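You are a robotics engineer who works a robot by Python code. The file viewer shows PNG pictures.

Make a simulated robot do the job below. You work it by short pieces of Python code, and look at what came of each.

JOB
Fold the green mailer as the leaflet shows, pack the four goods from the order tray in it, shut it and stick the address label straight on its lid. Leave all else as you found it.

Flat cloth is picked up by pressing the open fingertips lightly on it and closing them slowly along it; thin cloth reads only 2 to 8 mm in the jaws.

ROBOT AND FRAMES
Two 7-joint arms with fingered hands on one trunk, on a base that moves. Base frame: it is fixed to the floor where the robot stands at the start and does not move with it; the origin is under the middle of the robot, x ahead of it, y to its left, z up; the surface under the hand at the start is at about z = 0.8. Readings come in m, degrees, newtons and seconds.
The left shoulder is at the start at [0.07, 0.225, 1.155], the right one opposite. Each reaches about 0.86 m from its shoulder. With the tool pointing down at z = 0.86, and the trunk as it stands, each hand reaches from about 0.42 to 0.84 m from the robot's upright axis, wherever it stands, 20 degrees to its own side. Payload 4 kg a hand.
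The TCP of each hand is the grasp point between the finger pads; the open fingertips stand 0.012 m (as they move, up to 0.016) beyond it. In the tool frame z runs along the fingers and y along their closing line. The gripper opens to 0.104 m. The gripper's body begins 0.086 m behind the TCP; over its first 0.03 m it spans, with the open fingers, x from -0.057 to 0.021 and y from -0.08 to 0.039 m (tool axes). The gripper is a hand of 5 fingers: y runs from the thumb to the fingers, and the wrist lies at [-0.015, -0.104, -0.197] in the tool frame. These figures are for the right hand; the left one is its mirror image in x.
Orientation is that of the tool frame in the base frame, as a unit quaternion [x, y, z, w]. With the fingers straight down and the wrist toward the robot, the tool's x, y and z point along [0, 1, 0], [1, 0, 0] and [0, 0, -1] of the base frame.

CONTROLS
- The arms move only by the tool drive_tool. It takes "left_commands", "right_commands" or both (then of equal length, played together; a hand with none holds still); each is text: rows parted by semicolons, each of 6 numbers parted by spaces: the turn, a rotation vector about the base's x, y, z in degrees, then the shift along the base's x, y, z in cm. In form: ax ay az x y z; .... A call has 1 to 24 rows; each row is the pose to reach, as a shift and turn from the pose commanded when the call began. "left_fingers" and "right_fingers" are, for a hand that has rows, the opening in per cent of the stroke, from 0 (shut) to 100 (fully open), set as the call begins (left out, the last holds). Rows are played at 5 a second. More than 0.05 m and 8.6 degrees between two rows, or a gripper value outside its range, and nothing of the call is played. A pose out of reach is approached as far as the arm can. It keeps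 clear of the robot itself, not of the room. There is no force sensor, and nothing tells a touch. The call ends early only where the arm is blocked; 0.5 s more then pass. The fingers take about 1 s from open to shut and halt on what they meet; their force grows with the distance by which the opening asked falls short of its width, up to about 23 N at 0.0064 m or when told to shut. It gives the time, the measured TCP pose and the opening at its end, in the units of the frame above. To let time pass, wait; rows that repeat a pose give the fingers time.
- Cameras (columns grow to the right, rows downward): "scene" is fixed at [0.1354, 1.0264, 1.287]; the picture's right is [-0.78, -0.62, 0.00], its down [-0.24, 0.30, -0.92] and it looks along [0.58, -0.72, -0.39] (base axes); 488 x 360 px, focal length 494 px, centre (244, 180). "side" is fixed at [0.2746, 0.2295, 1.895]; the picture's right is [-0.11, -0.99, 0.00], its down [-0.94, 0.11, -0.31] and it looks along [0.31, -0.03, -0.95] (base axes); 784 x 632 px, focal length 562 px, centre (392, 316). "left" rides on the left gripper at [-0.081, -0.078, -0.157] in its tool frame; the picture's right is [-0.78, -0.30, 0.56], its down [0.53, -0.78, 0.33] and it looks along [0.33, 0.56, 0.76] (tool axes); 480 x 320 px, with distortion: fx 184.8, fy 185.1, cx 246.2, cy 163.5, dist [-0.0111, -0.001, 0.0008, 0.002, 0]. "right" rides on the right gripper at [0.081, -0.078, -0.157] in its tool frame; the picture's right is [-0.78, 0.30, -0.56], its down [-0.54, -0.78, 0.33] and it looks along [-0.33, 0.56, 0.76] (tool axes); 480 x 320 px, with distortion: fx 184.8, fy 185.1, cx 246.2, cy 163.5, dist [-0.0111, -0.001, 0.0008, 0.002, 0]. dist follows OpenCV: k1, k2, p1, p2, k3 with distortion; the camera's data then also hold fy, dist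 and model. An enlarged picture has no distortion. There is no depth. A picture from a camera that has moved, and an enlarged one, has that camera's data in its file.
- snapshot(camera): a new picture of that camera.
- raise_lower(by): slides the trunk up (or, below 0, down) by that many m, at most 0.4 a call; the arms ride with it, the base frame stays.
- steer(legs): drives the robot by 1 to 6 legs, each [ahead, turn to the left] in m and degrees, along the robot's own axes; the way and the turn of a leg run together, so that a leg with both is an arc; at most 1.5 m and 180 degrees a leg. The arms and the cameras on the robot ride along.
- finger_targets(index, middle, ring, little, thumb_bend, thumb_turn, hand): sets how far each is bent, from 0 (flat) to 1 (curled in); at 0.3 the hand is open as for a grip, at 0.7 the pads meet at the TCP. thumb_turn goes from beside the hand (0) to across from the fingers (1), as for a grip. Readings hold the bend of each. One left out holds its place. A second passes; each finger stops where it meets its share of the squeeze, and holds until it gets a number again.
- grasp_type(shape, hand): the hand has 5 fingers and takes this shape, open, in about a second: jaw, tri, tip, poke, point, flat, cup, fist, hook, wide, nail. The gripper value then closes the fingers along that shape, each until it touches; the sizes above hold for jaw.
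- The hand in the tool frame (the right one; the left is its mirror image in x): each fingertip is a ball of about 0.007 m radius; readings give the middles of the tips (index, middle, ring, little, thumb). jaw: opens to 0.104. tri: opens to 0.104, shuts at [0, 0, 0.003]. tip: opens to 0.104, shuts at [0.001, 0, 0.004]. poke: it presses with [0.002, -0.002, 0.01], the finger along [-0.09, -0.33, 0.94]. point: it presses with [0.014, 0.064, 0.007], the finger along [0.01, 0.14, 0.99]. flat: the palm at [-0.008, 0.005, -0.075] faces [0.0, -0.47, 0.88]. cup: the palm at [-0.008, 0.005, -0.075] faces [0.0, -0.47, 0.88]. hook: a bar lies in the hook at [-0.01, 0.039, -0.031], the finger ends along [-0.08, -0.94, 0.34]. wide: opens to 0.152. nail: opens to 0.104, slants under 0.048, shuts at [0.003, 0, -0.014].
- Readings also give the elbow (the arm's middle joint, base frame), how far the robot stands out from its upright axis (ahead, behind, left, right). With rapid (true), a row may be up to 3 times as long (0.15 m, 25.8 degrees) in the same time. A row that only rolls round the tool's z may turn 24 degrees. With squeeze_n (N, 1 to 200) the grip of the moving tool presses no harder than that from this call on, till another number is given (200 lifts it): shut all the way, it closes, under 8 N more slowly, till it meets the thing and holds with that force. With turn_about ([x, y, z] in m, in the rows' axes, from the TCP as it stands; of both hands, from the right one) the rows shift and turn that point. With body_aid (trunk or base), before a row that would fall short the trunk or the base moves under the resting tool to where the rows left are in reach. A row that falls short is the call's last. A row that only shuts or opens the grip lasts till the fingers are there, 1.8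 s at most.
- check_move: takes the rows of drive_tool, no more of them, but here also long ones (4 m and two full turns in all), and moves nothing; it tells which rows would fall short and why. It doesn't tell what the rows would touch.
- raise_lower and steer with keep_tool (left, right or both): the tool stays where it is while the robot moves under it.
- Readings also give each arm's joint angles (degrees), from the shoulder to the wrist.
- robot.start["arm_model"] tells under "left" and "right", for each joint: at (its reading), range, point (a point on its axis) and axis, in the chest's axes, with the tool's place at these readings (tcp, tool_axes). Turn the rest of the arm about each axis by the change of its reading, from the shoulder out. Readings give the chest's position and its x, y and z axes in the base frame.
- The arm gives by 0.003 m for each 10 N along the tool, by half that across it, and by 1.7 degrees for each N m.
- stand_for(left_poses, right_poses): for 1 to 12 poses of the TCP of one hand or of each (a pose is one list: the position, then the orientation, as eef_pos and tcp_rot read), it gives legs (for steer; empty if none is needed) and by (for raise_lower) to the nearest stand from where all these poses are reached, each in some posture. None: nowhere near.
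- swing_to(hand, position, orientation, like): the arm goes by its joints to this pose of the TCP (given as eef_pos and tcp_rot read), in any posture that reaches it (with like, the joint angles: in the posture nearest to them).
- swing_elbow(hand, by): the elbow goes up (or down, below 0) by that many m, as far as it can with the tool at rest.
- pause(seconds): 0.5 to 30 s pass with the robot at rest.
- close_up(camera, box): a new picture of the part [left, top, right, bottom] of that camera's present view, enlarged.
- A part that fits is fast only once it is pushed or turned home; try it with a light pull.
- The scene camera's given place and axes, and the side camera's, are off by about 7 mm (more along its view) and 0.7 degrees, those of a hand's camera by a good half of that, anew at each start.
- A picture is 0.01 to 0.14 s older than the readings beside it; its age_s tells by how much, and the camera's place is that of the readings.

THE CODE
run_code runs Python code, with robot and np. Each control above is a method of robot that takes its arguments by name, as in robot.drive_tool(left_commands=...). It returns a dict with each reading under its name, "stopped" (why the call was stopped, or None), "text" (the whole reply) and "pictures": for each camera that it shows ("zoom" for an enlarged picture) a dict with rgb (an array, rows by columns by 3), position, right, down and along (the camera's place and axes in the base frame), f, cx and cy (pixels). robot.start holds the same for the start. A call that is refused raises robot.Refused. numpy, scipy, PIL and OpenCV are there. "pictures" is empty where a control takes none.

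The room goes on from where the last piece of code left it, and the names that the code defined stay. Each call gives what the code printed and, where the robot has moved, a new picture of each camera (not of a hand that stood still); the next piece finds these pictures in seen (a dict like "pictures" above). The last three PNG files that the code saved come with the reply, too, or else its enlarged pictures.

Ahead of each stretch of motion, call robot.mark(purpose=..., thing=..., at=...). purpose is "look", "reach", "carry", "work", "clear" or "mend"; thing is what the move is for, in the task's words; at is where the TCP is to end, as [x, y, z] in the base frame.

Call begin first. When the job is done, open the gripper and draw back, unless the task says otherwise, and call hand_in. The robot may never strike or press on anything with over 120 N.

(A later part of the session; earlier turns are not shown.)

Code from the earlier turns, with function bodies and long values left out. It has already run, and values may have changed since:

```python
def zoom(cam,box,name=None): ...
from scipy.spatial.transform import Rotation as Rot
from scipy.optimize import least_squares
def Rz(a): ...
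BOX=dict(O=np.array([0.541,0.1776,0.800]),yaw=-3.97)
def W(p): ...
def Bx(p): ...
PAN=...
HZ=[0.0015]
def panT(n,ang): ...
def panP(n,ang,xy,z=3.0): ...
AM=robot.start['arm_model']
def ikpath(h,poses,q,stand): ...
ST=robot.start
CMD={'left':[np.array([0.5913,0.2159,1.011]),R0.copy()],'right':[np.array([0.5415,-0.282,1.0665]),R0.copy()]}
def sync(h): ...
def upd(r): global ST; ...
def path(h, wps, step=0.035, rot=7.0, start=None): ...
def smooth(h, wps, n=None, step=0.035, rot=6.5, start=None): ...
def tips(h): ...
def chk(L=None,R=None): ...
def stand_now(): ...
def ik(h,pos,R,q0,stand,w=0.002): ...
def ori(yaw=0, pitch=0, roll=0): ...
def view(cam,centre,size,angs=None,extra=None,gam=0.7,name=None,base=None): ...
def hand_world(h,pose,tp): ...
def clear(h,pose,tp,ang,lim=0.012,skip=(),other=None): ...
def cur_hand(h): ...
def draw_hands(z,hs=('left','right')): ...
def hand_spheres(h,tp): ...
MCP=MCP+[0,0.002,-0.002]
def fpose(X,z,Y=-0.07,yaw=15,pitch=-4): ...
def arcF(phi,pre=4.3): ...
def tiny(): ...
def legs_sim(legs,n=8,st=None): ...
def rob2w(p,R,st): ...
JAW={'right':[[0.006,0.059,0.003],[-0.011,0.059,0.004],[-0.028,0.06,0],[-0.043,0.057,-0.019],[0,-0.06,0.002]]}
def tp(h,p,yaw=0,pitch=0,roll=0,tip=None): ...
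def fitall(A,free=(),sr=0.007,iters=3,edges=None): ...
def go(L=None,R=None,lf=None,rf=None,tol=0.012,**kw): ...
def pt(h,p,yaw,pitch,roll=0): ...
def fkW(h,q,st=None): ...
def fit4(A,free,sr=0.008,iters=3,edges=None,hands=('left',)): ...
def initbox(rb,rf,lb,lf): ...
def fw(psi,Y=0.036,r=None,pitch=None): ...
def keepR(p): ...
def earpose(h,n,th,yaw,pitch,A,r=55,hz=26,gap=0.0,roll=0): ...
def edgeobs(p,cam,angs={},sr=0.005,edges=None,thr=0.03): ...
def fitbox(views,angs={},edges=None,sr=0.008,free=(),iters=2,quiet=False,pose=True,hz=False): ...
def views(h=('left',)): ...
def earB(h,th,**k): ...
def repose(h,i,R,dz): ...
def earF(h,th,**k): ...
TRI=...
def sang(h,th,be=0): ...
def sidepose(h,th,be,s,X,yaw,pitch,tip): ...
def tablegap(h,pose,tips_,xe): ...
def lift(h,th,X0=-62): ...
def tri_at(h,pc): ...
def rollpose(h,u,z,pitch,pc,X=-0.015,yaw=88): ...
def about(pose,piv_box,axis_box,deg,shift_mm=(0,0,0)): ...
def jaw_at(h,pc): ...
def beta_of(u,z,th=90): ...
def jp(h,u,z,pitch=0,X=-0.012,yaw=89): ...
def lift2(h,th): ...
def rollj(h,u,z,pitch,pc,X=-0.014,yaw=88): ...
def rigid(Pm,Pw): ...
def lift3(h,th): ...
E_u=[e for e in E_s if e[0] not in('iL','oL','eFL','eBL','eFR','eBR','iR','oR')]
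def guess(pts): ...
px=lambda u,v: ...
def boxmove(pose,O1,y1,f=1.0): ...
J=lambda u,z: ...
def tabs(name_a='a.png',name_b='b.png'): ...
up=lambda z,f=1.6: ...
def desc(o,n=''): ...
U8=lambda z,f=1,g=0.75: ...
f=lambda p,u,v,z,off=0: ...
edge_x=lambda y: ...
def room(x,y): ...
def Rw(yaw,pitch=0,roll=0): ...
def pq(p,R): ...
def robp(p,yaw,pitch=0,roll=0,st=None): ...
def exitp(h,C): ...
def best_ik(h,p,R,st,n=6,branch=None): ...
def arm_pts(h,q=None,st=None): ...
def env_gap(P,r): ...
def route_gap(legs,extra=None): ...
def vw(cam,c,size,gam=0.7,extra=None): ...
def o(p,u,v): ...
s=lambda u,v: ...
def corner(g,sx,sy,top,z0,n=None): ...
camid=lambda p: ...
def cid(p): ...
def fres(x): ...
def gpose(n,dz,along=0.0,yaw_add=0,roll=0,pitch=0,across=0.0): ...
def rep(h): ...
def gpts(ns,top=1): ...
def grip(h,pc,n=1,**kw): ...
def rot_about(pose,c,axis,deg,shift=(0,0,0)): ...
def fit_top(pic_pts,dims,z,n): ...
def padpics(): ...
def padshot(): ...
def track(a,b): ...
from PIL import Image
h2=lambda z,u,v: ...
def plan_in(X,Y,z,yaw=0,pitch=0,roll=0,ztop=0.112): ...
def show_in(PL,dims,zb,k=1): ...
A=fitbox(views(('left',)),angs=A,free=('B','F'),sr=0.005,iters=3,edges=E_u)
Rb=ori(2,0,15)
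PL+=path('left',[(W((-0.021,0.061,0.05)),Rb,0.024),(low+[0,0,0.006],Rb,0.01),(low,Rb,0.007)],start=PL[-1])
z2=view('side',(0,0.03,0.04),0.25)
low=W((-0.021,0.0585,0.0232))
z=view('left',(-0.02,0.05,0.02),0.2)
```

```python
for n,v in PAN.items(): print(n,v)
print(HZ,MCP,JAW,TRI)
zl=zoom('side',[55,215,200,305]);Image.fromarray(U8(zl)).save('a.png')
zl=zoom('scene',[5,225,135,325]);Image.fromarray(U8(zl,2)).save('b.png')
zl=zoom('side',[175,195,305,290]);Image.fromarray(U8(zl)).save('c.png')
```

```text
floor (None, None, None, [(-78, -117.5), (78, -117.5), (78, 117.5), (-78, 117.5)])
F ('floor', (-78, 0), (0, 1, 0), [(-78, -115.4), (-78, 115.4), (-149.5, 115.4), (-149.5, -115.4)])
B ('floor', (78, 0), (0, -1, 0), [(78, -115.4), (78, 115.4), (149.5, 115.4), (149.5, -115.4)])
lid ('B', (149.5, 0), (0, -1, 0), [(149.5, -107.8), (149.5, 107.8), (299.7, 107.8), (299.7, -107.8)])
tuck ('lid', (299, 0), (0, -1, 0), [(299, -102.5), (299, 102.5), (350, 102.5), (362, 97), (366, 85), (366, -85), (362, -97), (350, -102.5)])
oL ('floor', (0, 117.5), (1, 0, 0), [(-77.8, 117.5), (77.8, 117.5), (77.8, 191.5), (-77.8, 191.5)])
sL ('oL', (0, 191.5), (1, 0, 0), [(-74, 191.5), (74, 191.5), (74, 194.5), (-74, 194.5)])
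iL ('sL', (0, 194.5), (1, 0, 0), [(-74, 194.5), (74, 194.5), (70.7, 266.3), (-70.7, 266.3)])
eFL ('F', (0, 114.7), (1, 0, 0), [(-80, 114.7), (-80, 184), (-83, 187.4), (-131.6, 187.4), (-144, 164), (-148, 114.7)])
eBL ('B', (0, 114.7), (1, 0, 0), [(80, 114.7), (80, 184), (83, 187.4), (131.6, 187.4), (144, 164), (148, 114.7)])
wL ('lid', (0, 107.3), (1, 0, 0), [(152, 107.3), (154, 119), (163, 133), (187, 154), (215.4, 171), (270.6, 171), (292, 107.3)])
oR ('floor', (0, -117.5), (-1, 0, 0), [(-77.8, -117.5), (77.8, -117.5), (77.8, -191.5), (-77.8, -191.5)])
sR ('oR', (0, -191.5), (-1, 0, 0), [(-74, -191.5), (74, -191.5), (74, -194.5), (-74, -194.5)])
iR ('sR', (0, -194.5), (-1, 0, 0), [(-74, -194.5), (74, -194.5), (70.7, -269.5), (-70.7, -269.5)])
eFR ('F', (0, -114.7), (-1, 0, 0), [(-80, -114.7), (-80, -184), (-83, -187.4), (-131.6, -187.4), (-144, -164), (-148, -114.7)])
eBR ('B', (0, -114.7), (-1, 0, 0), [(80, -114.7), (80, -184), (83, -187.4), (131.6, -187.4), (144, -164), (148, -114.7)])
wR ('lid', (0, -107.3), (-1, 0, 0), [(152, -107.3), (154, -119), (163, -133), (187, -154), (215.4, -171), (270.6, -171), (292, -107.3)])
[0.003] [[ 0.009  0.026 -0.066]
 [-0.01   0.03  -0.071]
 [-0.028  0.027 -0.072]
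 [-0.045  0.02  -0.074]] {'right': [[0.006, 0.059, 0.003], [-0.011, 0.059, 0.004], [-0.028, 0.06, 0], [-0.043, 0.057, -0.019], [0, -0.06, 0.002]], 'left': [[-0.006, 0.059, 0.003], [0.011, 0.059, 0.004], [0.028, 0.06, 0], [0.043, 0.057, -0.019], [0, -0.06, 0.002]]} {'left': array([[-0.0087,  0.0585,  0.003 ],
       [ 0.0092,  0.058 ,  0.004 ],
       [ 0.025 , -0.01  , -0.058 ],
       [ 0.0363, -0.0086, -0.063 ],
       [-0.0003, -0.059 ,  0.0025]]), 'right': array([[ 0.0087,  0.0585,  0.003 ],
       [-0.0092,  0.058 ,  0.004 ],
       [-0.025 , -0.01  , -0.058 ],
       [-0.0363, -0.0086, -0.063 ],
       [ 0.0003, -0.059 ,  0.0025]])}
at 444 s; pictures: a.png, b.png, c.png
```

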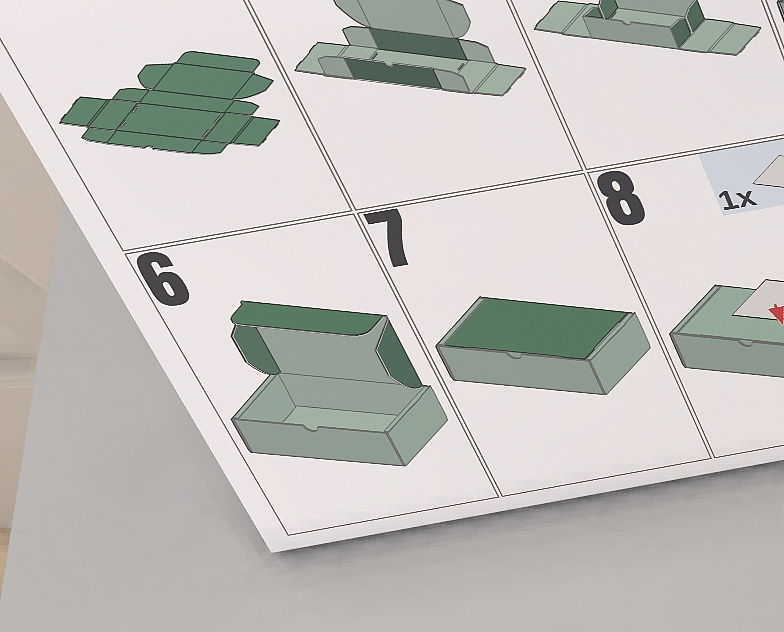

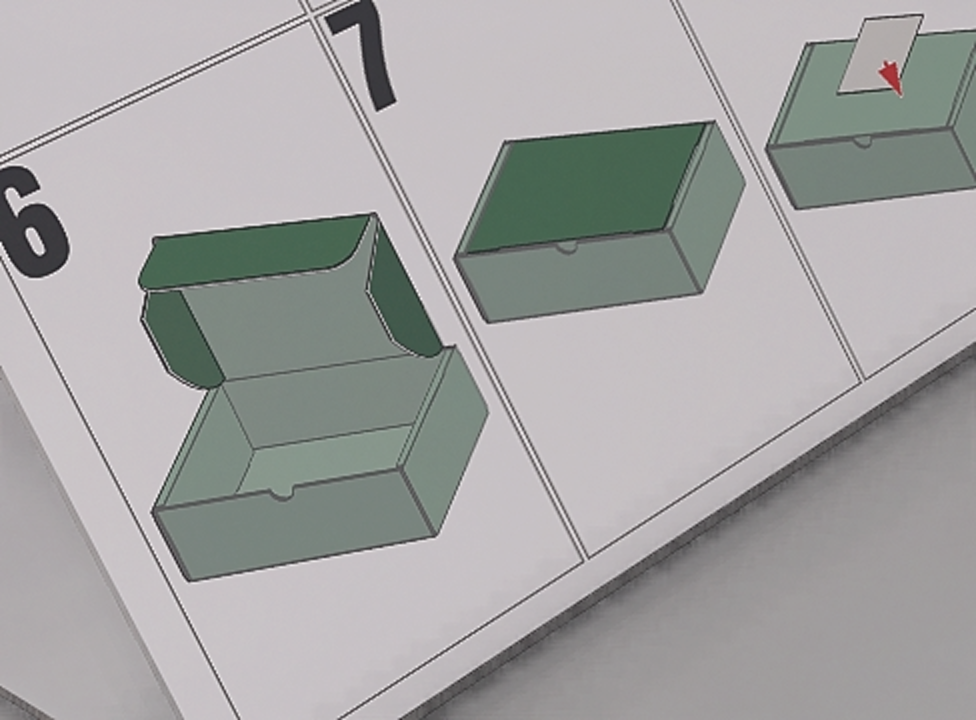

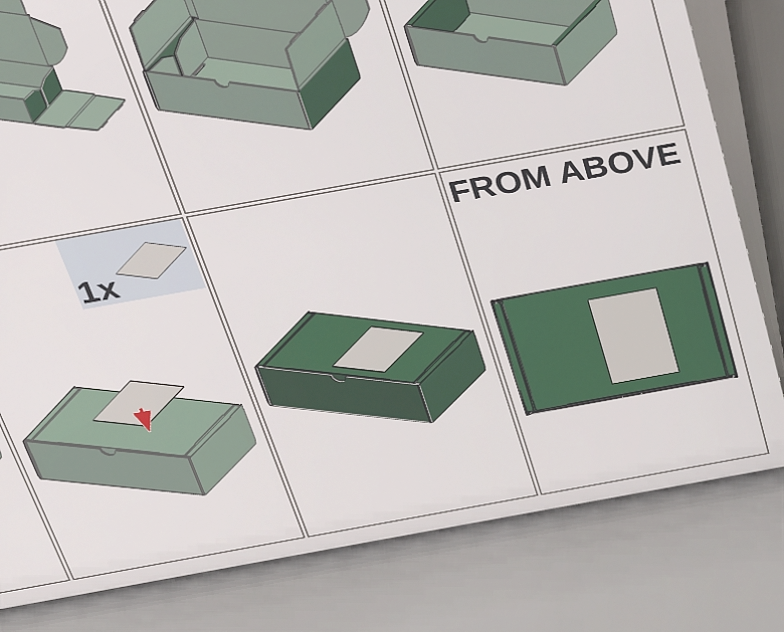

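```python
def AA(phi,w,B=None,tuck=0):
    a=dict(A)
    B=(A['B']+(89.5-A['B'])*np.clip((93-phi)/20,0,1)) if B is None else B
    a.update(B=B,lid=180-B-phi,wL=w,wR=w,tuck=tuck);return a
def wpose(h,phi,w,psi,e,phih=None,r=105,d=48,off=(0,0,0),rev=False):
    n='wL' if h=='left' else 'wR';sg=1 if h=='left' else -1
    P=panP(n,AA(phi,w),[(149.5+r,sg*(107.3+d))],1.5)[0]+np.array(off)*[1,sg,1]/1e3
    R,_=panT(n,AA(phi if phih is None else phih,psi));u=R@[0,sg,0];v=R@[1,0,0];nn=R@[0,0,1]
    y=nn if rev else -nn;z=-np.cos(np.radians(e))*u-np.sin(np.radians(e))*v
    Rb=np.stack([np.cross(y,z),y,z],1);Rwd=Rz(BOX['yaw'])@Rb
    return (W(P)-Rwd@[0,0,0.003],Rwd)
def planS(h,e=35,psi0=10,psi1=68,tilt=25,rev=False):
    out=[]
    for w in np.linspace(0,95,8): out.append((wpose(h,95,w,psi0+(psi1-psi0)*w/95,e,rev=rev),AA(95,w)))
    for f in np.linspace(0,1,6)[1:]: out.append((wpose(h,95-57*f,95,psi1,e,95-tilt*f,rev=rev),AA(95-57*f,95)))
    return out
def stand_front(D,dz=0,side=0,dh=0):
    p=W((-D,side,0));return (p[0],p[1],BOX['yaw']+dh,1.155+dz)
for e in (25,35,45):
    PLl,PLr=planS('left',e),planS('right',e)
    print('e',e)
    for (pl,a),(pr,_) in list(zip(PLl,PLr))[::2]+[(PLl[-1],PLr[-1])][:0]:
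        print(' ',(Bx(pl[0])*1e3).round(),'wrist',(Bx(pl[0]+pl[1]@[0.015,-0.104,-0.197])*1e3).round(),clear('left',pl,tri_at('left',3),a,lim=0.01,other=hand_world('right',pr,tri_at('right',3))))
for D in (0.52,0.58,0.64,0.70):
  for dz in (0,0.1):
    st=stand_front(D,dz)
    for br in (-1,1):
        PLl=[x[0] for x in planS('left',35)]
        q,e_,el,mg=best_ik('left',*PLl[0],st,n=3,branch=br);res=ikpath('left',PLl,q,st)
        print(D,dz,br,'maxerr',max(x[1] for x in res),'minmargin',min(x[3] for x in res),res[0][0],res[7][0],res[-1][0])
```

```text
e 25
  [ 95. 158. 180.] wrist [-33. 322. 261.] wL/t1:-0 wL/t4:0 wL/t0:1 wL/f4:6 wL/f0:7 wL/f1:8
  [ 72. 153. 182.] wrist [-97. 272. 267.] wL/t0:0 wL/t1:0 wL/t4:0 wL/f4:3 wL/f0:8
  [ 54. 139. 184.] wrist [-141.  202.  271.] wL/t0:-1 wL/t4:-0 wL/f4:0 wL/t1:1 wL/f0:9
  [ 44. 117. 184.] wrist [-161.  121.  272.] wL/t4:-2 wL/t0:-2 wL/f4:-2 wL/t1:1 wL/f0:9
  [ 20. 106. 175.] wrist [-190.   78.  244.] wL/f4:-3 wL/t4:-3 wL/t0:-3 wL/t1:1 wL/f0:9
  [-17. 106. 144.] wrist [-236.   78.  176.] wL/f4:-5 wL/t4:-5 wL/t0:-3 wL/t1:1 wL/f0:9
  [-36. 106. 102.] wrist [-258.   78.   95.] wL/f4:-5 wL/t4:-5 wL/t0:-3 oL/f2:-3 oL/t2:-3 sL/f2:-1 sL/t2:-1
e 35
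  [ 95. 158. 180.] wrist [-28. 307. 292.] wL/t1:-1 wL/t4:0 wL/t0:1 wL/f4:6 wL/f0:7 wL/f1:8
  [ 72. 153. 182.] wrist [-87. 258. 297.] wL/t0:0 wL/t1:0 wL/t4:0 wL/f4:3 wL/f0:8
  [ 54. 138. 184.] wrist [-128.  191.  301.] wL/t0:-1 wL/t4:0 wL/f4:0 wL/t1:1 wL/f0:9
  [ 45. 117. 185.] wrist [-145.  113.  303.] wL/t0:-2 wL/f4:-2 wL/t4:-2 wL/t1:1 wL/f0:8
  [ 20. 106. 175.] wrist [-176.   73.  276.] wL/f4:-4 wL/t4:-4 wL/t0:-3 wL/t1:1 wL/f0:8
  [-17. 106. 144.] wrist [-228.   73.  209.] wL/f4:-5 wL/t4:-5 wL/t0:-3 wL/t1:2 wL/f0:8
  [-36. 106. 102.] wrist [-256.   73.  130.] wL/f4:-4 wL/t4:-4 wL/t0:-3 wL/t1:2 sL/f2:5 oL/f2:5 sL/t2:6
e 45
  [ 95. 157. 181.] wrist [-22. 287. 320.] wL/t1:-1 wL/t4:0 wL/t0:1 wL/f4:5 wL/f0:8 wL/f1:8
  [ 72. 153. 183.] wrist [-76. 240. 325.] wL/t0:0 wL/t1:0 wL/t4:0 wL/f4:3 wL/f0:8
  [ 54. 138. 184.] wrist [-112.  176.  328.] wL/t0:-1 wL/t4:0 wL/f4:1 wL/t1:1 wL/f0:8
  [ 45. 117. 185.] wrist [-125.  103.  329.] wL/t0:-3 wL/f4:-2 wL/t4:-2 wL/t1:2 wL/f0:8
  [ 20. 105. 176.] wrist [-157.   65.  304.] wL/f4:-4 wL/t4:-4 wL/t0:-4 wL/t1:2 wL/f0:7 HAND:wrist/wrist:46
  [-17. 105. 145.] wrist [-214.   65.  240.] wL/t0:-4 wL/f4:-3 wL/t4:-3 wL/t1:2 wL/f0:7 HAND:wrist/wrist:46
  [-36. 105. 103.] wrist [-247.   65.  163.] wL/t0:-4 wL/f4:-3 wL/t4:-3 wL/t1:2 wL/f0:6 sL/t1:7 HAND:wrist/wrist:46
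0.52 0 -1 maxerr 0.0 minmargin 14 [ 41.  46. -32. 102.  66. -53.  64.] [  24.   -4.  -28.  122.  -35. -101.   96.] [ -9.   8. -38. 124. -67. -64. 134.]
0.52 0 1 maxerr 0.0122 minmargin 0 [  65.   58.  -68.  102. -105.   34. -106.] [ 111.   24. -123.  122. -136.   91.   12.] [  99.   -0. -147.  125. -150.  115.   57.]
0.52 0.1 -1 maxerr 0.0 minmargin 18 [ 29.  39. -28.  96.  63. -46.  53.] [ 13.   2. -31. 116. -36. -87. 109.] [-11.   9. -37. 108. -78. -58. 154.]
0.52 0.1 1 maxerr 0.0158 minmargin 0 [  56.   55.  -73.   96. -110.   22. -109.] [  98.   20. -128.  116. -148.   91.   19.] [  80.    3. -147.  109. -164.  115.   51.]
0.58 0 -1 maxerr 0.0 minmargin 18 [ 51.  41. -39.  87.  71. -51.  57.] [ 33.  -0. -28. 110. -28. -97. 102.] [  1.   6. -35. 116. -61. -63. 133.]
0.58 0 1 maxerr 0.0 minmargin 18 [ 57.  45. -50.  87.  76. -45.  59.] [ 33.  -0. -28. 110. -28. -97. 102.] [  1.   6. -35. 116. -61. -63. 133.]
0.58 0.1 -1 maxerr 0.0 minmargin 20 [ 39.  34. -32.  80.  68. -46.  44.] [ 23.   3. -31. 104. -30. -84. 112.] [ -3.   6. -34. 101. -73. -54. 152.]
0.58 0.1 1 maxerr 0.009 minmargin 0 [  62.   47.  -75.   80.  -92.   23. -127.] [  94.   22. -123.  104. -150.   84.    9.] [  81.    3. -147.  100. -164.  108.   48.]
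0.64 0 -1 maxerr 0.0 minmargin 23 [ 59.  32. -41.  68.  75. -51.  46.] [ 42.   3. -31.  97. -20. -92. 109.] [ 10.   5. -33. 106. -56. -61. 133.]
0.64 0 1 maxerr 0.0 minmargin 23 [ 59.  32. -40.  68.  75. -51.  46.] [ 42.   3. -31.  97. -20. -92. 109.] [ 10.   5. -33. 106. -56. -61. 133.]
0.64 0.1 -1 maxerr 0.0 minmargin 20 [ 49.  27. -35.  61.  75. -45.  33.] [ 33.   4. -33.  91. -25. -80. 116.] [  6.   4. -32.  91. -70. -52. 152.]
0.64 0.1 1 maxerr 0.0081 minmargin 0 [  59.   35.  -61.   61.  -87.   33. -145.] [  91.   20. -119.   91. -150.   77.    1.] [  83.    3. -147.   91. -164.   98.   45.]
0.7 0 -1 maxerr 0.0 minmargin 27 [ 67.  21. -36.  43.  77. -52.  29.] [ 52.   5. -36.  81. -13. -85. 115.] [ 19.   4. -32.  95. -53. -58. 136.]
0.7 0 1 maxerr 0.0 minmargin 27 [ 67.  20. -34.  43.  75. -53.  29.] [ 52.   5. -36.  81. -13. -85. 115.] [ 19.   4. -32.  95. -53. -58. 136.]
0.7 0.1 -1 maxerr 0.0 minmargin 17 [ 63.  16. -33.  30.  83. -46.  12.] [ 43.   4. -36.  75. -20. -74. 121.] [ 15.   2. -31.  79. -68. -49. 155.]
0.7 0.1 1 maxerr 0.0 minmargin 17 [ 62.  14. -25.  30.  75. -48.  11.] [ 43.   4. -36.  75. -20. -74. 121.] [ 15.   2. -31.  79. -68. -49. 155.]
at 444 s; pictures: none, as the robot has not moved
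```

```python
for e in (30,55,80):
  for psi0 in (10,25):
    PLl=[x[0] for x in planS('left',e,psi0,90,30,True)]
    for D,dz in ((0.46,0),(0.52,0),(0.52,0.12),(0.58,0.1)):
        st=stand_front(D,dz);o_=[]
        for br in (-1,1):
            q,e_,el,mg=best_ik('left',*PLl[7],st,n=2,branch=br);res=ikpath('left',PLl[7::-1],q,st);res2=ikpath('left',PLl[7:],q,st)
            o_.append('err %.3f m%d %s -> %s'%(max(x[1] for x in res+res2),min(x[3] for x in res+res2),res[-1][0].astype(int),res2[-1][0].astype(int)))
        print(e,psi0,D,dz,o_)
print(np.array(AM['left']['range']).T,np.array(AM['right']['range']).T)
```

```text
30 10 0.46 0 ['err 0.002 m0 [  66   33  -51   56  130 -111 -155] -> [ -2  53 -48 137 -48 -26  -8]', 'err 0.002 m0 [ 84  38 -92  56 -24 101  12] -> [ -28   11   -9  137 -127   31   48]']
30 10 0.52 0 ['err 0.006 m0 [  82   22  -80   25  144 -115 -172] -> [  1  44 -38 129 -19 -19 -34]', 'err 0.004 m0 [  89   19 -118   21   -3  115   -1] -> [ -15   11   -9  129 -129   34   54]']
30 10 0.52 0.12 ['err 0.027 m0 [  62   17  -31   29   96 -115 -172] -> [-10  30 -31 109 -15   3 -53]', 'err 0.027 m0 [  62   17  -31   29   96 -115 -172] -> [-10  30 -31 109 -17   3 -51]']
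30 10 0.58 0.1 ['err 0.058 m0 [  68   14  -27   22   90 -111 -172] -> [  2  32 -36 104  -6  -1 -54]', 'err 0.053 m5 [ 77  13 -89   7 -34 108  -7] -> [ -2  26 -27 104 -99   8  33]']
30 25 0.46 0 ['err 0.002 m0 [  55   38  -38   73  124  -97 -141] -> [ -2  53 -48 137 -47 -26  -8]', 'err 0.002 m0 [ 76  48 -79  73 -31  84  25] -> [ -28   11   -9  137 -127   31   48]']
30 25 0.52 0 ['err 0.000 m10 [  66   30  -43   50  121 -103 -150] -> [  1  44 -38 129 -18 -19 -35]', 'err 0.000 m10 [ 81  36 -84  50 -28  92  19] -> [ -15   11   -9  129 -129   34   54]']
30 25 0.52 0.12 ['err 0.000 m6 [  59   24  -42   36  113 -103 -166] -> [-10  30 -30 109 -18   3 -50]', 'err 0.000 m6 [  59   24  -42   36  113 -103 -166] -> [-10  30 -30 109 -20   3 -48]']
30 25 0.58 0.1 ['err 0.022 m0 [  69   14  -24   16   90 -106 -172] -> [  2  32 -36 104  -3  -1 -57]', 'err 0.021 m5 [ 75  14 -87   7 -31 103   1] -> [ -2  26 -27 104 -99   8  33]']
55 10 0.46 0 ['err 0.002 m0 [  83   31  -76   55  130 -111 -145] -> [ 19  57 -52 144   8 -44 -26]', 'err 0.002 m0 [  94   31 -102   55  -32  104   27] -> [ -11   16  -11  144 -147   63   95]']
55 10 0.52 0 ['err 0.007 m0 [  95   13 -123   21  164 -115 -168] -> [ 28  54 -53 134  19 -40 -32]', 'err 0.007 m0 [  96   11 -137   20   -4  115    9] -> [   1   20  -14  134 -144   61  100]']
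55 10 0.52 0.12 ['err 0.013 m0 [  76    9  -60   12  100 -115 -172] -> [  9  45 -47 119  11 -25 -43]', 'err 0.013 m1 [ 79   8 -93   8 -50 114   4] -> [ -10   15  -13  119 -138   44   78]']
55 10 0.58 0.1 ['err 0.051 m0 [  79    8  -52    9   91 -111 -172] -> [ 20  43 -49 112  24 -26 -51]', 'err 0.051 m5 [ 82   8 -89   7 -53 108   5] -> [   2   18  -18  112 -138   44   85]']
55 25 0.46 0 ['err 0.002 m0 [  77   37  -67   67  127 -100 -129] -> [ 19  57 -52 144   8 -44 -26]', 'err 0.002 m0 [ 91  39 -93  67 -37  92  43] -> [ -11   16  -11  144 -147   63   95]']
55 25 0.52 0 ['err 0.000 m7 [  82   24  -69   40  123 -108 -140] -> [ 28  54 -53 134  19 -40 -32]', 'err 0.000 m10 [ 91  26 -96  40 -35 102  33] -> [   1   20  -14  134 -144   61  100]']
55 25 0.52 0.12 ['err 0.000 m11 [  72   19  -64   30  113 -104 -153] -> [  9  45 -47 119  11 -25 -43]', 'err 0.000 m16 [ 79  21 -92  30 -42  99  23] -> [ -10   15  -13  119 -138   44   78]']
55 25 0.58 0.1 ['err 0.029 m5 [  79    9  -53    7   97 -106 -162] -> [ 20  43 -49 112  24 -26 -51]', 'err 0.029 m5 [  79    9  -53    7   97 -106 -162] -> [ 20  43 -49 112  24 -26 -51]']
80 10 0.46 0 ['err 0.000 m0 [  95   19 -100   47  133 -115 -139] -> [ 49  59 -64 138  50 -52 -24]', 'err 0.000 m3 [ 100   18 -112   47  -38  112   38] -> [  19   39  -27  138 -130   75  135]']
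80 10 0.52 0 ['err 0.020 m0 [ 100    4 -142   22  164 -115 -159] -> [ 52  54 -63 126  57 -51 -33]', 'err 0.019 m0 [ 101    3 -147   22  -11  115   20] -> [  30   41  -35  126 -125   69  134]']
80 10 0.52 0.12 ['err 0.021 m0 [  81    1  -90    7  109 -115 -163] -> [ 31  48 -57 116  47 -42 -44]', 'err 0.021 m0 [ 82   1 -94   7 -67 115  17] -> [  12   33  -31  116 -133   58  117]']
80 10 0.58 0.1 ['err 0.059 m4 [  83    1  -71    7   90 -111 -163] -> [ 40  44 -58 106  57 -44 -51]', 'err 0.059 m5 [ 85   1 -95   7 -66 110  17] -> [  29   37  -42  106 -125   53  120]']
80 25 0.46 0 ['err 0.000 m6 [  91   25  -89   54  129 -109 -121] -> [ 49  59 -64 138  50 -52 -24]', 'err 0.000 m6 [  91   25  -89   54  129 -109 -121] -> [ 49  59 -64 138  50 -52 -24]']
80 25 0.52 0 ['err 0.007 m0 [  97    5 -135   17  164 -115 -145] -> [ 52  54 -63 126  57 -51 -33]', 'err 0.007 m0 [  98    4 -143   16   -8  115   34] -> [  30   41  -35  126 -125   69  134]']
80 25 0.52 0.12 ['err 0.011 m3 [  80    3  -73    8  100 -112 -149] -> [ 31  48 -57 116  47 -42 -44]', 'err 0.011 m4 [ 81   3 -93   8 -60 111  31] -> [  12   33  -31  116 -133   58  117]']
80 25 0.58 0.1 ['err 0.049 m5 [  83    3  -64    7   90 -108 -149] -> [ 40  44 -58 106  57 -44 -51]', 'err 0.049 m5 [ 84   3 -89   7 -64 106  30] -> [  29   37  -42  106 -125   53  120]']
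[[ -66.  -23. -147.    2. -164. -115. -172.]
 [ 170.  147.  147.  144.  164.  115.  172.]] [[ -66.  -23. -147.    2. -164. -115. -172.]
 [ 170.  147.  147.  144.  164.  115.  172.]]
at 444 s; pictures: none, as the robot has not moved
```

```python
E_=30;PSI0=10
def trav(h,st=None):
    R=Rz(-BOX['yaw'])@wpose(h,95,0,PSI0,E_)[1];sg=1 if h=='left' else -1
    return rob2w((0.50,sg*0.22,1.03),R,st or stand_now())
p0,Rb=CMD['left'];car=trav('left')
PL=path('left',[(p0+[0,0,0.014],Rb,0.014)])
PL+=smooth('left',[(W((-0.02,0.056,0.11)),Rb),(W((-0.02,0.05,0.19)),ori(2,0,10)),(W((-0.05,-0.1,0.20)),ori(5,0,-10)),(W((-0.02,-0.38,0.22)),ori(8,0,-40)),car],step=0.047,rot=7.5,start=PL[-1])
print(len(PL),[clear('left',x,ST['left_fingertips'],A,lim=0.02) for x in PL]);chk(L=PL)
res=ikpath('left',PL[::3]+[car],ST['left_joint angles'],stand_now());print(res)
print(min(env_gap(*[np.concatenate(x) for x in zip(arm_pts('left',q[0])[:2],hand_world('left',arm_pts('left',q[0])[2],ST['left_fingertips'])[:2])]).values()) if False else [ {k:round(v,3) for k,v in env_gap(np.vstack([arm_pts('left',q[0])[0],hand_world('left',arm_pts('left',q[0])[2],ST['left_fingertips'])[0]]),np.r_[arm_pts('left',q[0])[1],hand_world('left',arm_pts('left',q[0])[2],ST['left_fingertips'])[1]]).items()} for q in res])
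```

```text
18 ['F/f4:7 F/thenar:7 F/t4:7', 'F/f4:7 F/t4:7', '', '', '', '', '', '', '', '', '', '', '', '', '', '', '', '']
every row is in reach
left fingertips at the last pose, as now bent (base frame): [[0.57, -0.284, 1.026], [0.54, -0.235, 1.049], [0.536, -0.219, 1.038], [0.534, -0.208, 1.032], [0.513, -0.283, 1.031]]
[(array([  77.,  106., -107.,   77.,  119.,  -24.,  -50.]), np.float64(0.0), array([0.1 , 0.13, 1.17]), 40), (array([ 81., 113., -93.,  85., 107., -42., -36.]), np.float64(0.0), array([0.06, 0.12, 1.18]), 34), (array([ 88., 120., -87., 101., 107., -57., -18.]), np.float64(0.0), array([0.03, 0.12, 1.17]), 27), (array([ 91., 121., -87., 118., 111., -56.,   5.]), np.float64(0.0), array([0.02, 0.11, 1.16]), 26), (array([ 84., 113., -86., 129., 111., -39.,  30.]), np.float64(0.0), array([0.07, 0.12, 1.18]), 15), (array([ 65.,  96., -71., 129.,  99., -25.,  56.]), np.float64(0.0), array([0.17, 0.13, 1.18]), 15), (array([ 54.,  84., -59., 123.,  90., -25.,  68.]), np.float64(0.0), array([0.22, 0.11, 1.14]), 21)]
[{'mailer': np.float64(0.009), 'things': np.float64(0.027), 'noel': np.float64(0.594), 'wall': np.float64(0.896)}, {'mailer': np.float64(0.045), 'things': np.float64(0.114), 'noel': np.float64(0.595), 'wall': np.float64(0.896)}, {'mailer': np.float64(0.078), 'things': np.float64(0.168), 'noel': np.float64(0.533), 'wall': np.float64(0.896)}, {'mailer': np.float64(0.071), 'things': np.float64(0.193), 'noel': np.float64(0.422), 'wall': np.float64(0.896)}, {'mailer': np.float64(0.098), 'things': np.float64(0.207), 'noel': np.float64(0.31), 'wall': np.float64(0.896)}, {'mailer': np.float64(0.163), 'things': np.float64(0.174), 'noel': np.float64(0.21), 'wall': np.float64(0.896)}, {'mailer': np.float64(0.158), 'things': np.float64(0.171), 'noel': np.float64(0.153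), 'wall': np.float64(0.865)}]
at 444 s; pictures: scene, side
```

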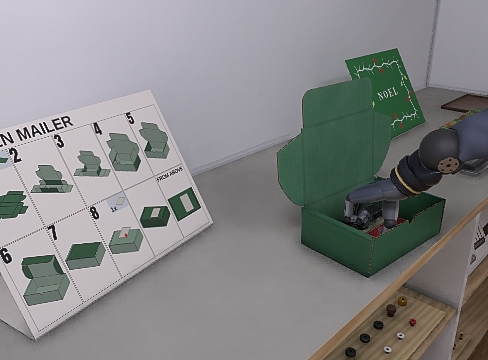

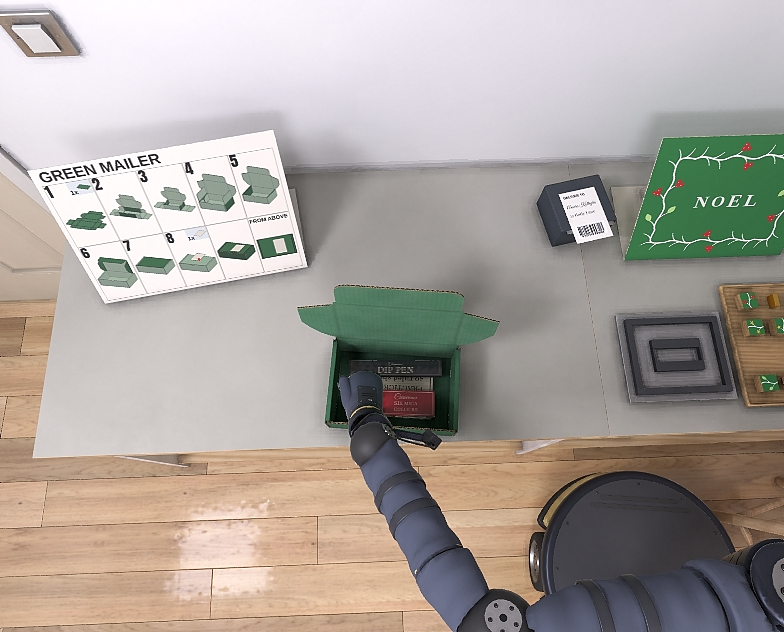

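```python
robot.mark(purpose="clear",thing="blue box of nibs",at=list(car[0]))
ok=go(L=PL);rep('left')
z2=view('side',(0,0,0.04),0.3);Image.fromarray(z2['im']).save('b.png');tiny()
A=fitbox(views(()),angs=A,free=('B','F'),sr=0.005,iters=3,edges=E_u)
tg=stand_front(0.60);x0,y0,h0=ST['robot x, y, heading']
def solve_legs(make,x_init,tg,st=None):
    st=st or tuple(ST['robot x, y, heading'])
    def f(x):
        e=legs_sim(make(x),n=20,st=st)[-1];return [e[0]-tg[0],e[1]-tg[1],(e[2]-tg[2])/100]
    s=least_squares(f,x_init);return make(s.x),np.abs(s.fun).max()
legs,e=solve_legs(lambda x:[[-0.16,x[0]],[x[1],0],[0.06,x[2]]],[-70,-0.6,70],tg);print(np.round(legs,3),e,tg)
route_gap(legs)
```

```text
left [ 0.5455 -0.28    1.0299] err [ 2.4  1.6 -0.1] [ 0.  -0.2 -0. ] w 0.0406 q [ 47  83 -51 122  90 -26  67] el [0.22 0.11 1.13] t 449.1
box [0.4709 0.2104 0.8005] -10.38 n [35, 33, 12, 11, 57, 17] med 0.23 B=84.7(0) F=93.9(47) 
[[ -0.16  -74.139]
 [ -0.665   0.   ]
 [  0.06   73.762]] 3.708901519239305e-10 (np.float64(-0.11932278666342916), np.float64(0.31847674551909677), np.float64(-10.37655293850775), 1.155)
{'l:mailer': 0.081, 'l:things': 0.162, 'l:noel': 0.129, 'l:wall': 0.338, 'r:mailer': 0.108, 'r:things': 0.089, 'r:noel': 0.212, 'r:wall': 0.124} base room [0.313 0.313] end [ -0.119   0.319 -10.377]
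at 449 s; pictures: scene, left, side, b.png
```

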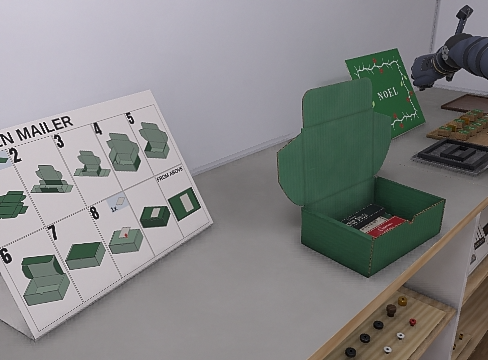

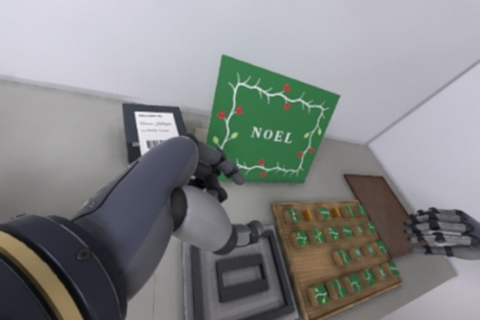

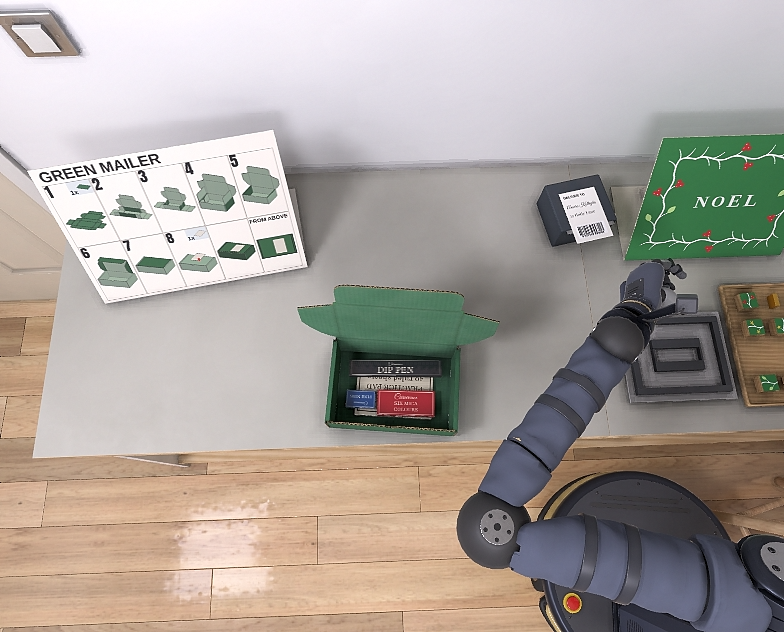

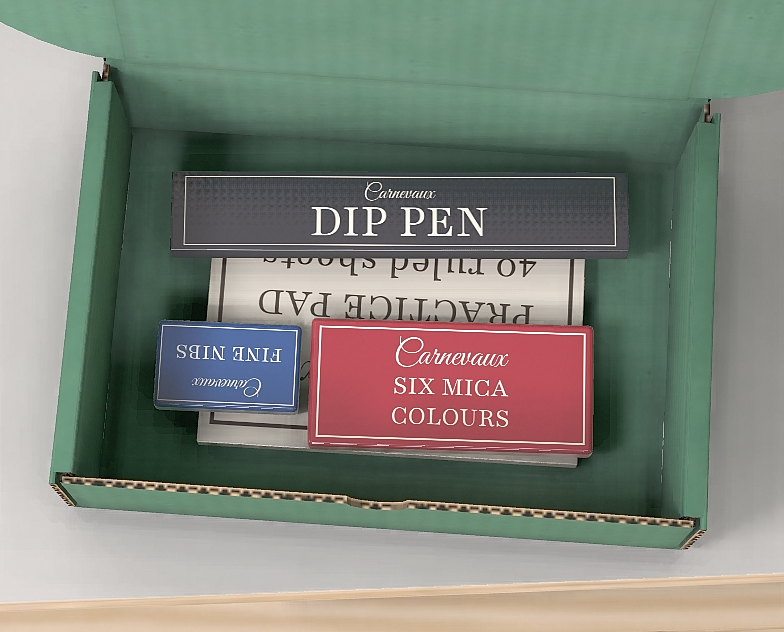

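```python
robot.mark(purpose="reach",thing="lid wings of the mailer",at=list(wpose('left',95,0,PSI0,E_)[0]))
r=upd(robot.steer(legs=[[float(a),float(b)] for a,b in legs[:2]]));sync('left');sync('right')
print(ST['robot x, y, heading']);rep('left');rep('right')
tr=trav('right');q,e,el,mg=ik('right',*tr,ST['left_joint angles'],stand_now());print(q.round(),e,mg,tr[0])
x0,y0,h0=ST['robot x, y, heading'];print(Bx([x0,y0,0.8]))
```

```text
[-0.1335, 0.3764, -85.7]
left [ 0.1244 -0.1128  1.0287] err [0. 0. 0.] [0. 0. 0.] w 0.0406 q [ 47  82 -51 122  90 -27  67] el [0.43 0.29 1.13] t 456.3
right [-0.2987 -0.1082  0.9594] err [0. 0. 0.] [0. 0. 0.] w 0.0466 q [  93   77 -109  112  -24   33   98] el [-0.66  0.17  1.16] t 456.3
[ 41.  83. -45. 123.  89. -27.  68.] 7.025454074887097e-06 21.28317865609999 [-0.3144 -0.1394  1.03  ]
[-0.6244  0.0544 -0.0005]
at 456 s; pictures: scene, right, left, side
```

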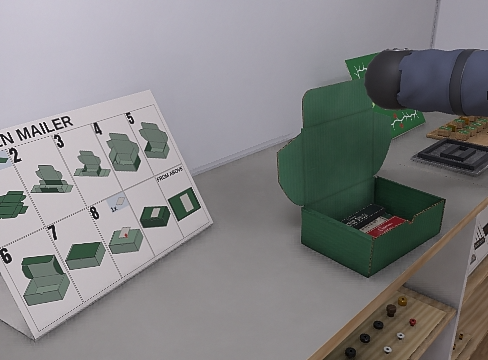

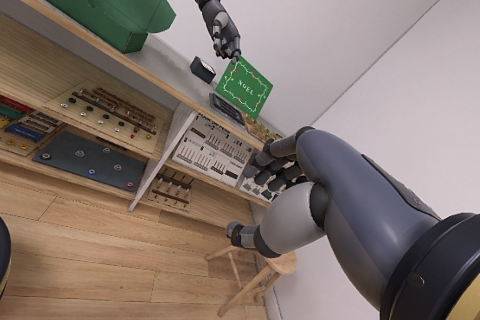

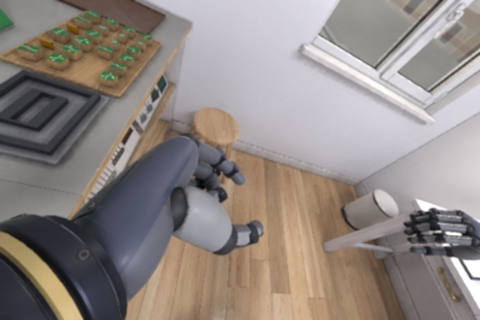

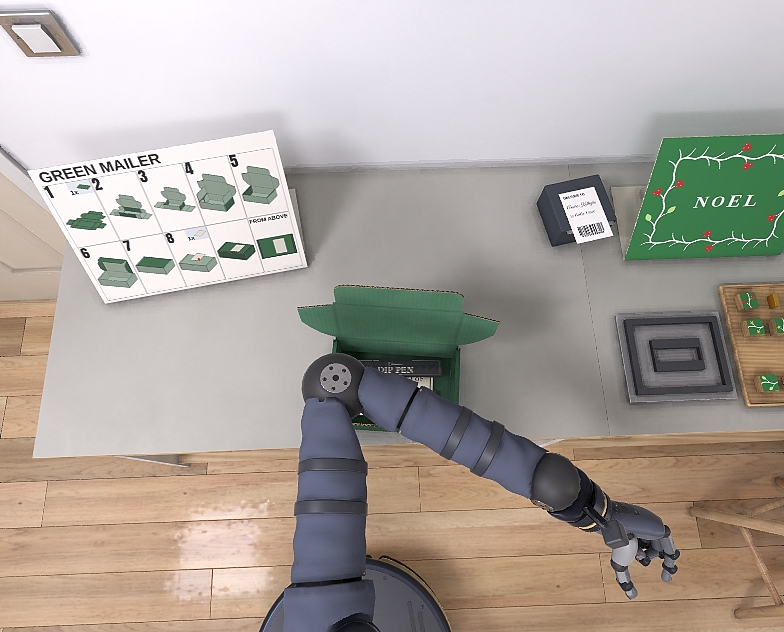

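```python
r=upd(robot.swing_to(hand='right',position=[float(x) for x in tr[0]],orientation=[float(x) for x in Rot.from_matrix(tr[1]).as_quat()],like=[float(x) for x in ST['left_joint angles']]));sync('right');rep('right');print(r['text'][:300])
tg=stand_front(0.60)
legs,e=solve_legs(lambda x:[[x[0],x[1]],[0,x[2]]],[0.06,20,55],tg);print(np.round(legs,3),e)
route_gap(legs)
```

```text
right [-0.315  -0.1398  1.0299] err [0. 0. 0.] [0. 0. 0.] w 0.0466 q [ 49  83 -53 122  91 -26  67] el [-0.67  0.22  1.13] t 459.9
clock: 459.9
left_eef_pos: [0.1242, -0.1126, 1.0287]
left_tcp_rot: [0.86, 0.126, -0.494, 0.022]
left_width: 0.0406
left_shape: tip
left_bend: [0.54, 0.93, 0.95, 0.96, 0.55, 1.0]
left_fingertips: [[0.0004, 0.0277, 0.0037], [0.0071, -0.0044, -0.0464], [0.025, -0.0065, -0.0557], [0.0357, -0.0081, -0.06
[[ 0.06  18.765]
 [ 0.    56.558]] 1.6160775495599466e-10
{'l:mailer': 0.09, 'l:things': 0.208, 'l:noel': 0.464, 'l:wall': 1.007, 'r:mailer': 0.163, 'r:things': 0.191, 'r:noel': 0.463, 'r:wall': 0.853} base room [0.496 1.055] end [ -0.119   0.318 -10.377]
at 460 s; pictures: scene, right, side
```

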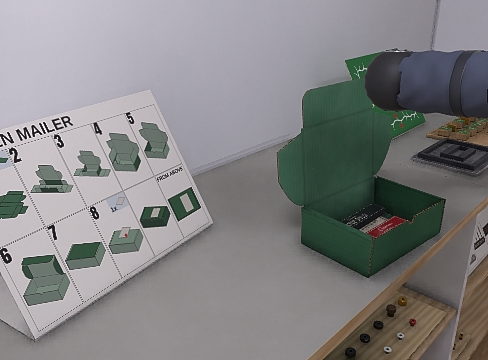

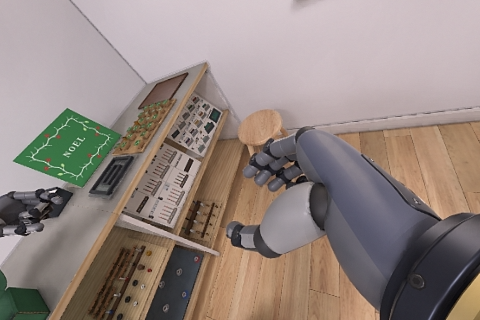

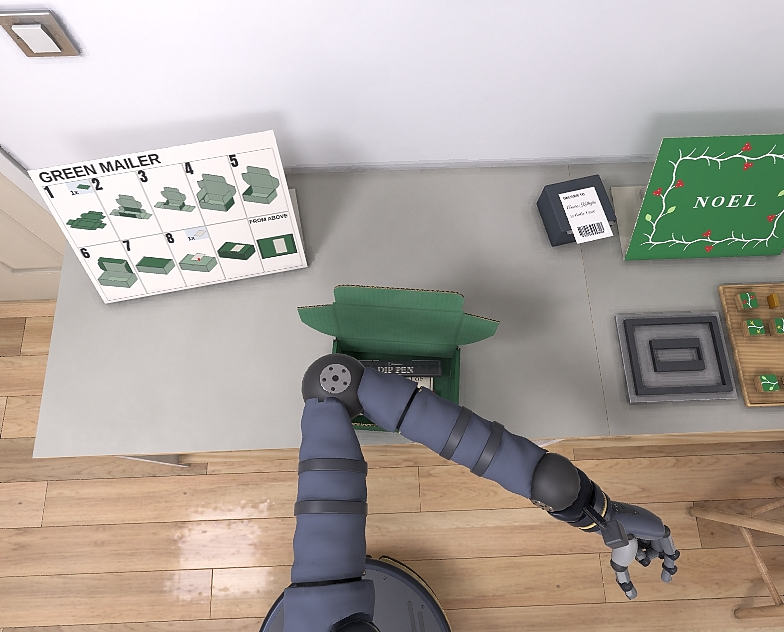

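```python
r=upd(robot.steer(legs=[[0.055,75.3]]));sync('left');sync('right')
x0,y0,h0=ST['robot x, y, heading'];print(ST['robot x, y, heading'],Bx([x0,y0,0.8]));rep('left');rep('right')
zl=view('left',(0.09,0.0,0.17),0.5,angs=A);zr=view('right',(0.09,0.0,0.17),0.5,angs=A);zs=view('side',(0.05,0,0.12),0.42,angs=A)
Image.fromarray(up(zl,2)).save('a.png');Image.fromarray(up(zr,2)).save('b.png');Image.fromarray(zs['im']).save('c.png')
```

```text
[-0.0964, 0.3336, -11.0] [-0.5802  0.019  -0.0005]
left [0.4404 0.455  1.0284] err [0. 0. 0.] [0. 0. 0.] w 0.0406 q [ 46  82 -50 122  90 -27  67] el [0.13 0.85 1.13] t 463.6
right [0.3519 0.0249 1.0281] err [0. 0. 0.] [0. 0. 0.] w 0.0466 q [ 48  84 -53 122  91 -26  67] el [-0.09 -0.23  1.14] t 463.6
at 464 s; pictures: scene, right, left, side, a.png, b.png, c.png
```

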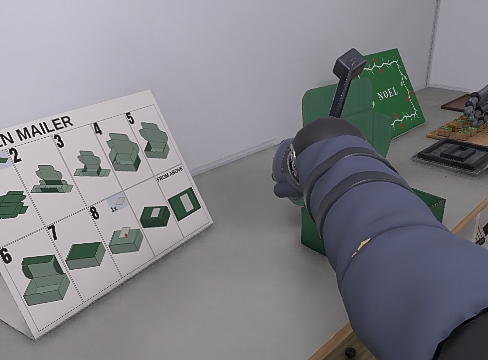

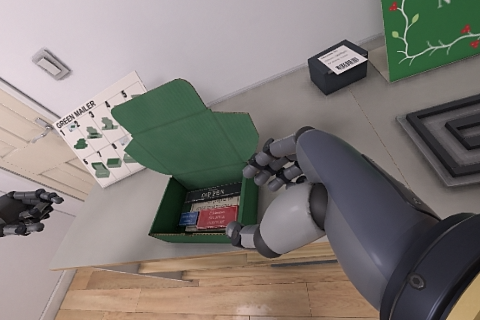

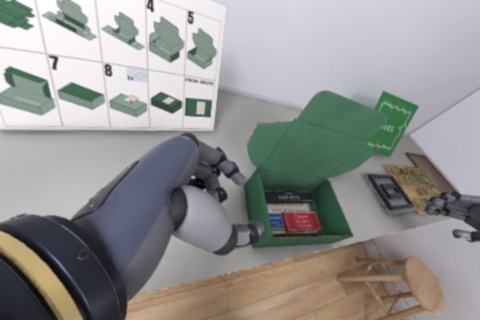

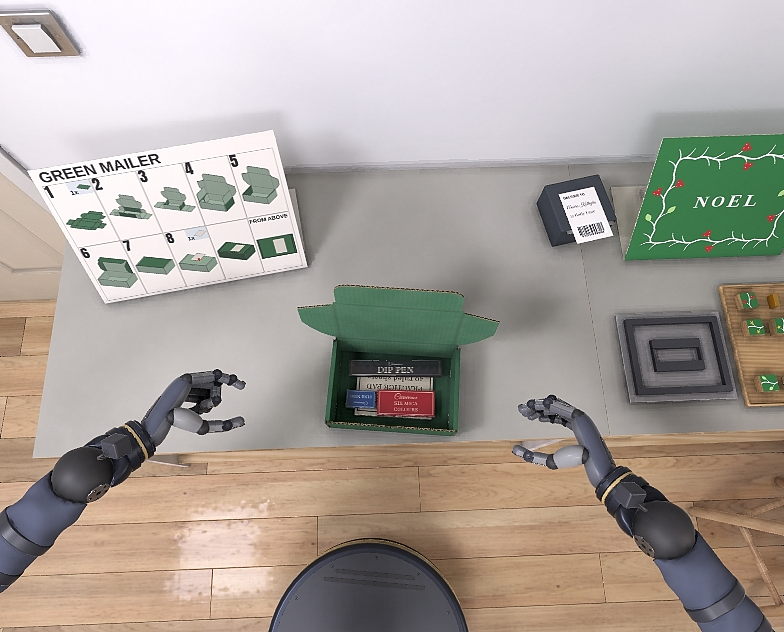

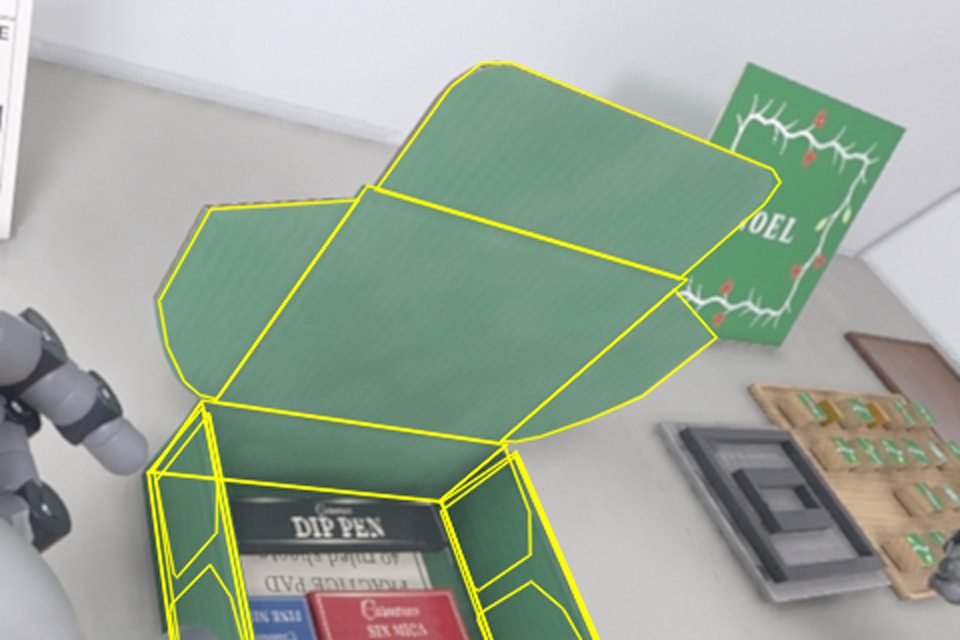

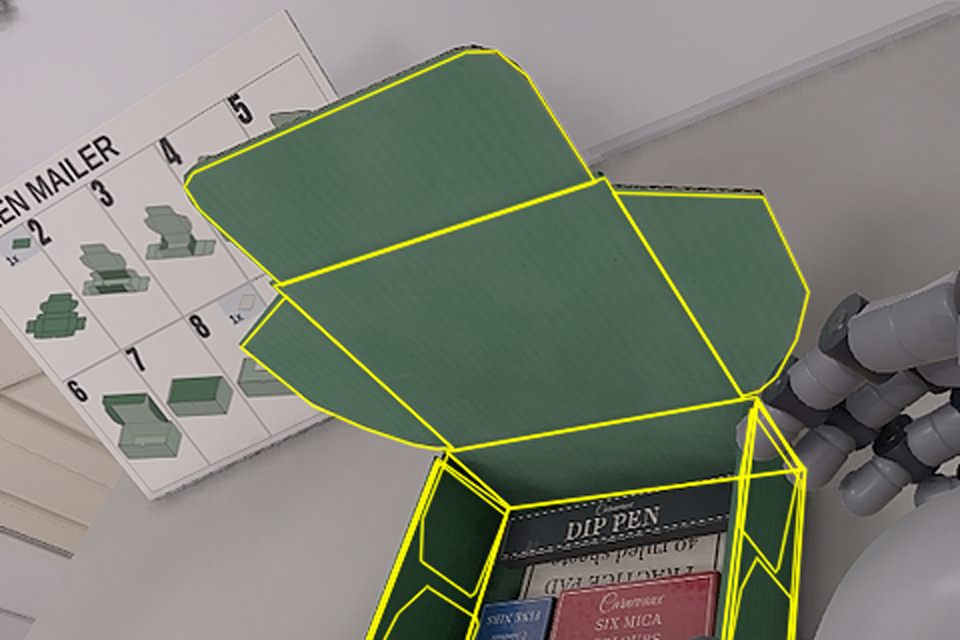

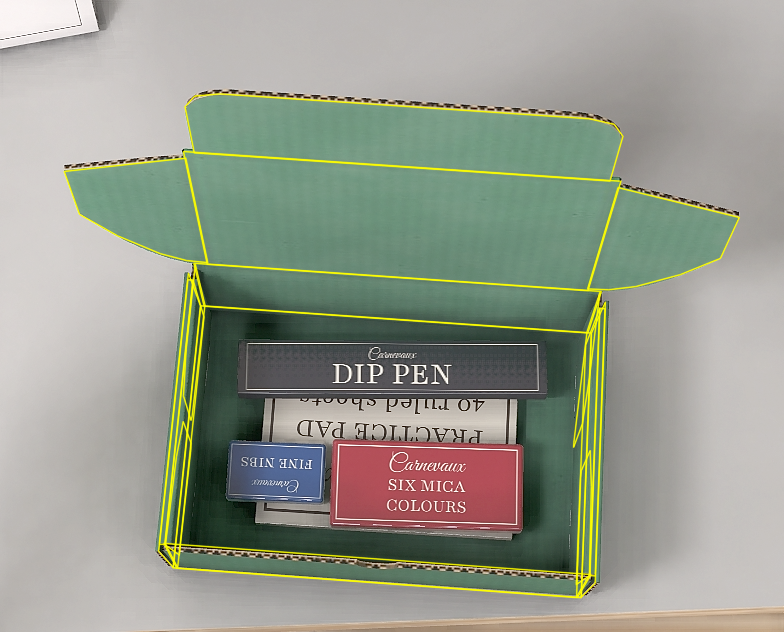

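```python
ex=W(np.array([[x,s*y,0.0785] for s in (1,-1) for x in (0.07,0.05) for y in (0.1073,0.1103,0.1205)]))
a=view('side',(0.075,0.11,0.078),0.08,extra=ex);b=view('side',(0.075,-0.11,0.078),0.08,extra=ex)
Image.fromarray(np.hstack([a['im'],b['im']])).save('a.png')
a=view('left',(0.075,0.11,0.078),0.12);b=view('right',(0.075,-0.11,0.078),0.12)
c=view('right',(0.075,0.11,0.078),0.12);d=view('left',(0.075,-0.11,0.078),0.12)
Image.fromarray(np.vstack([np.hstack([up(a),up(b)]),np.hstack([up(c),up(d)])])).save('b.png');tiny()
```

```text
at 464 s; pictures: a.png, b.png
```

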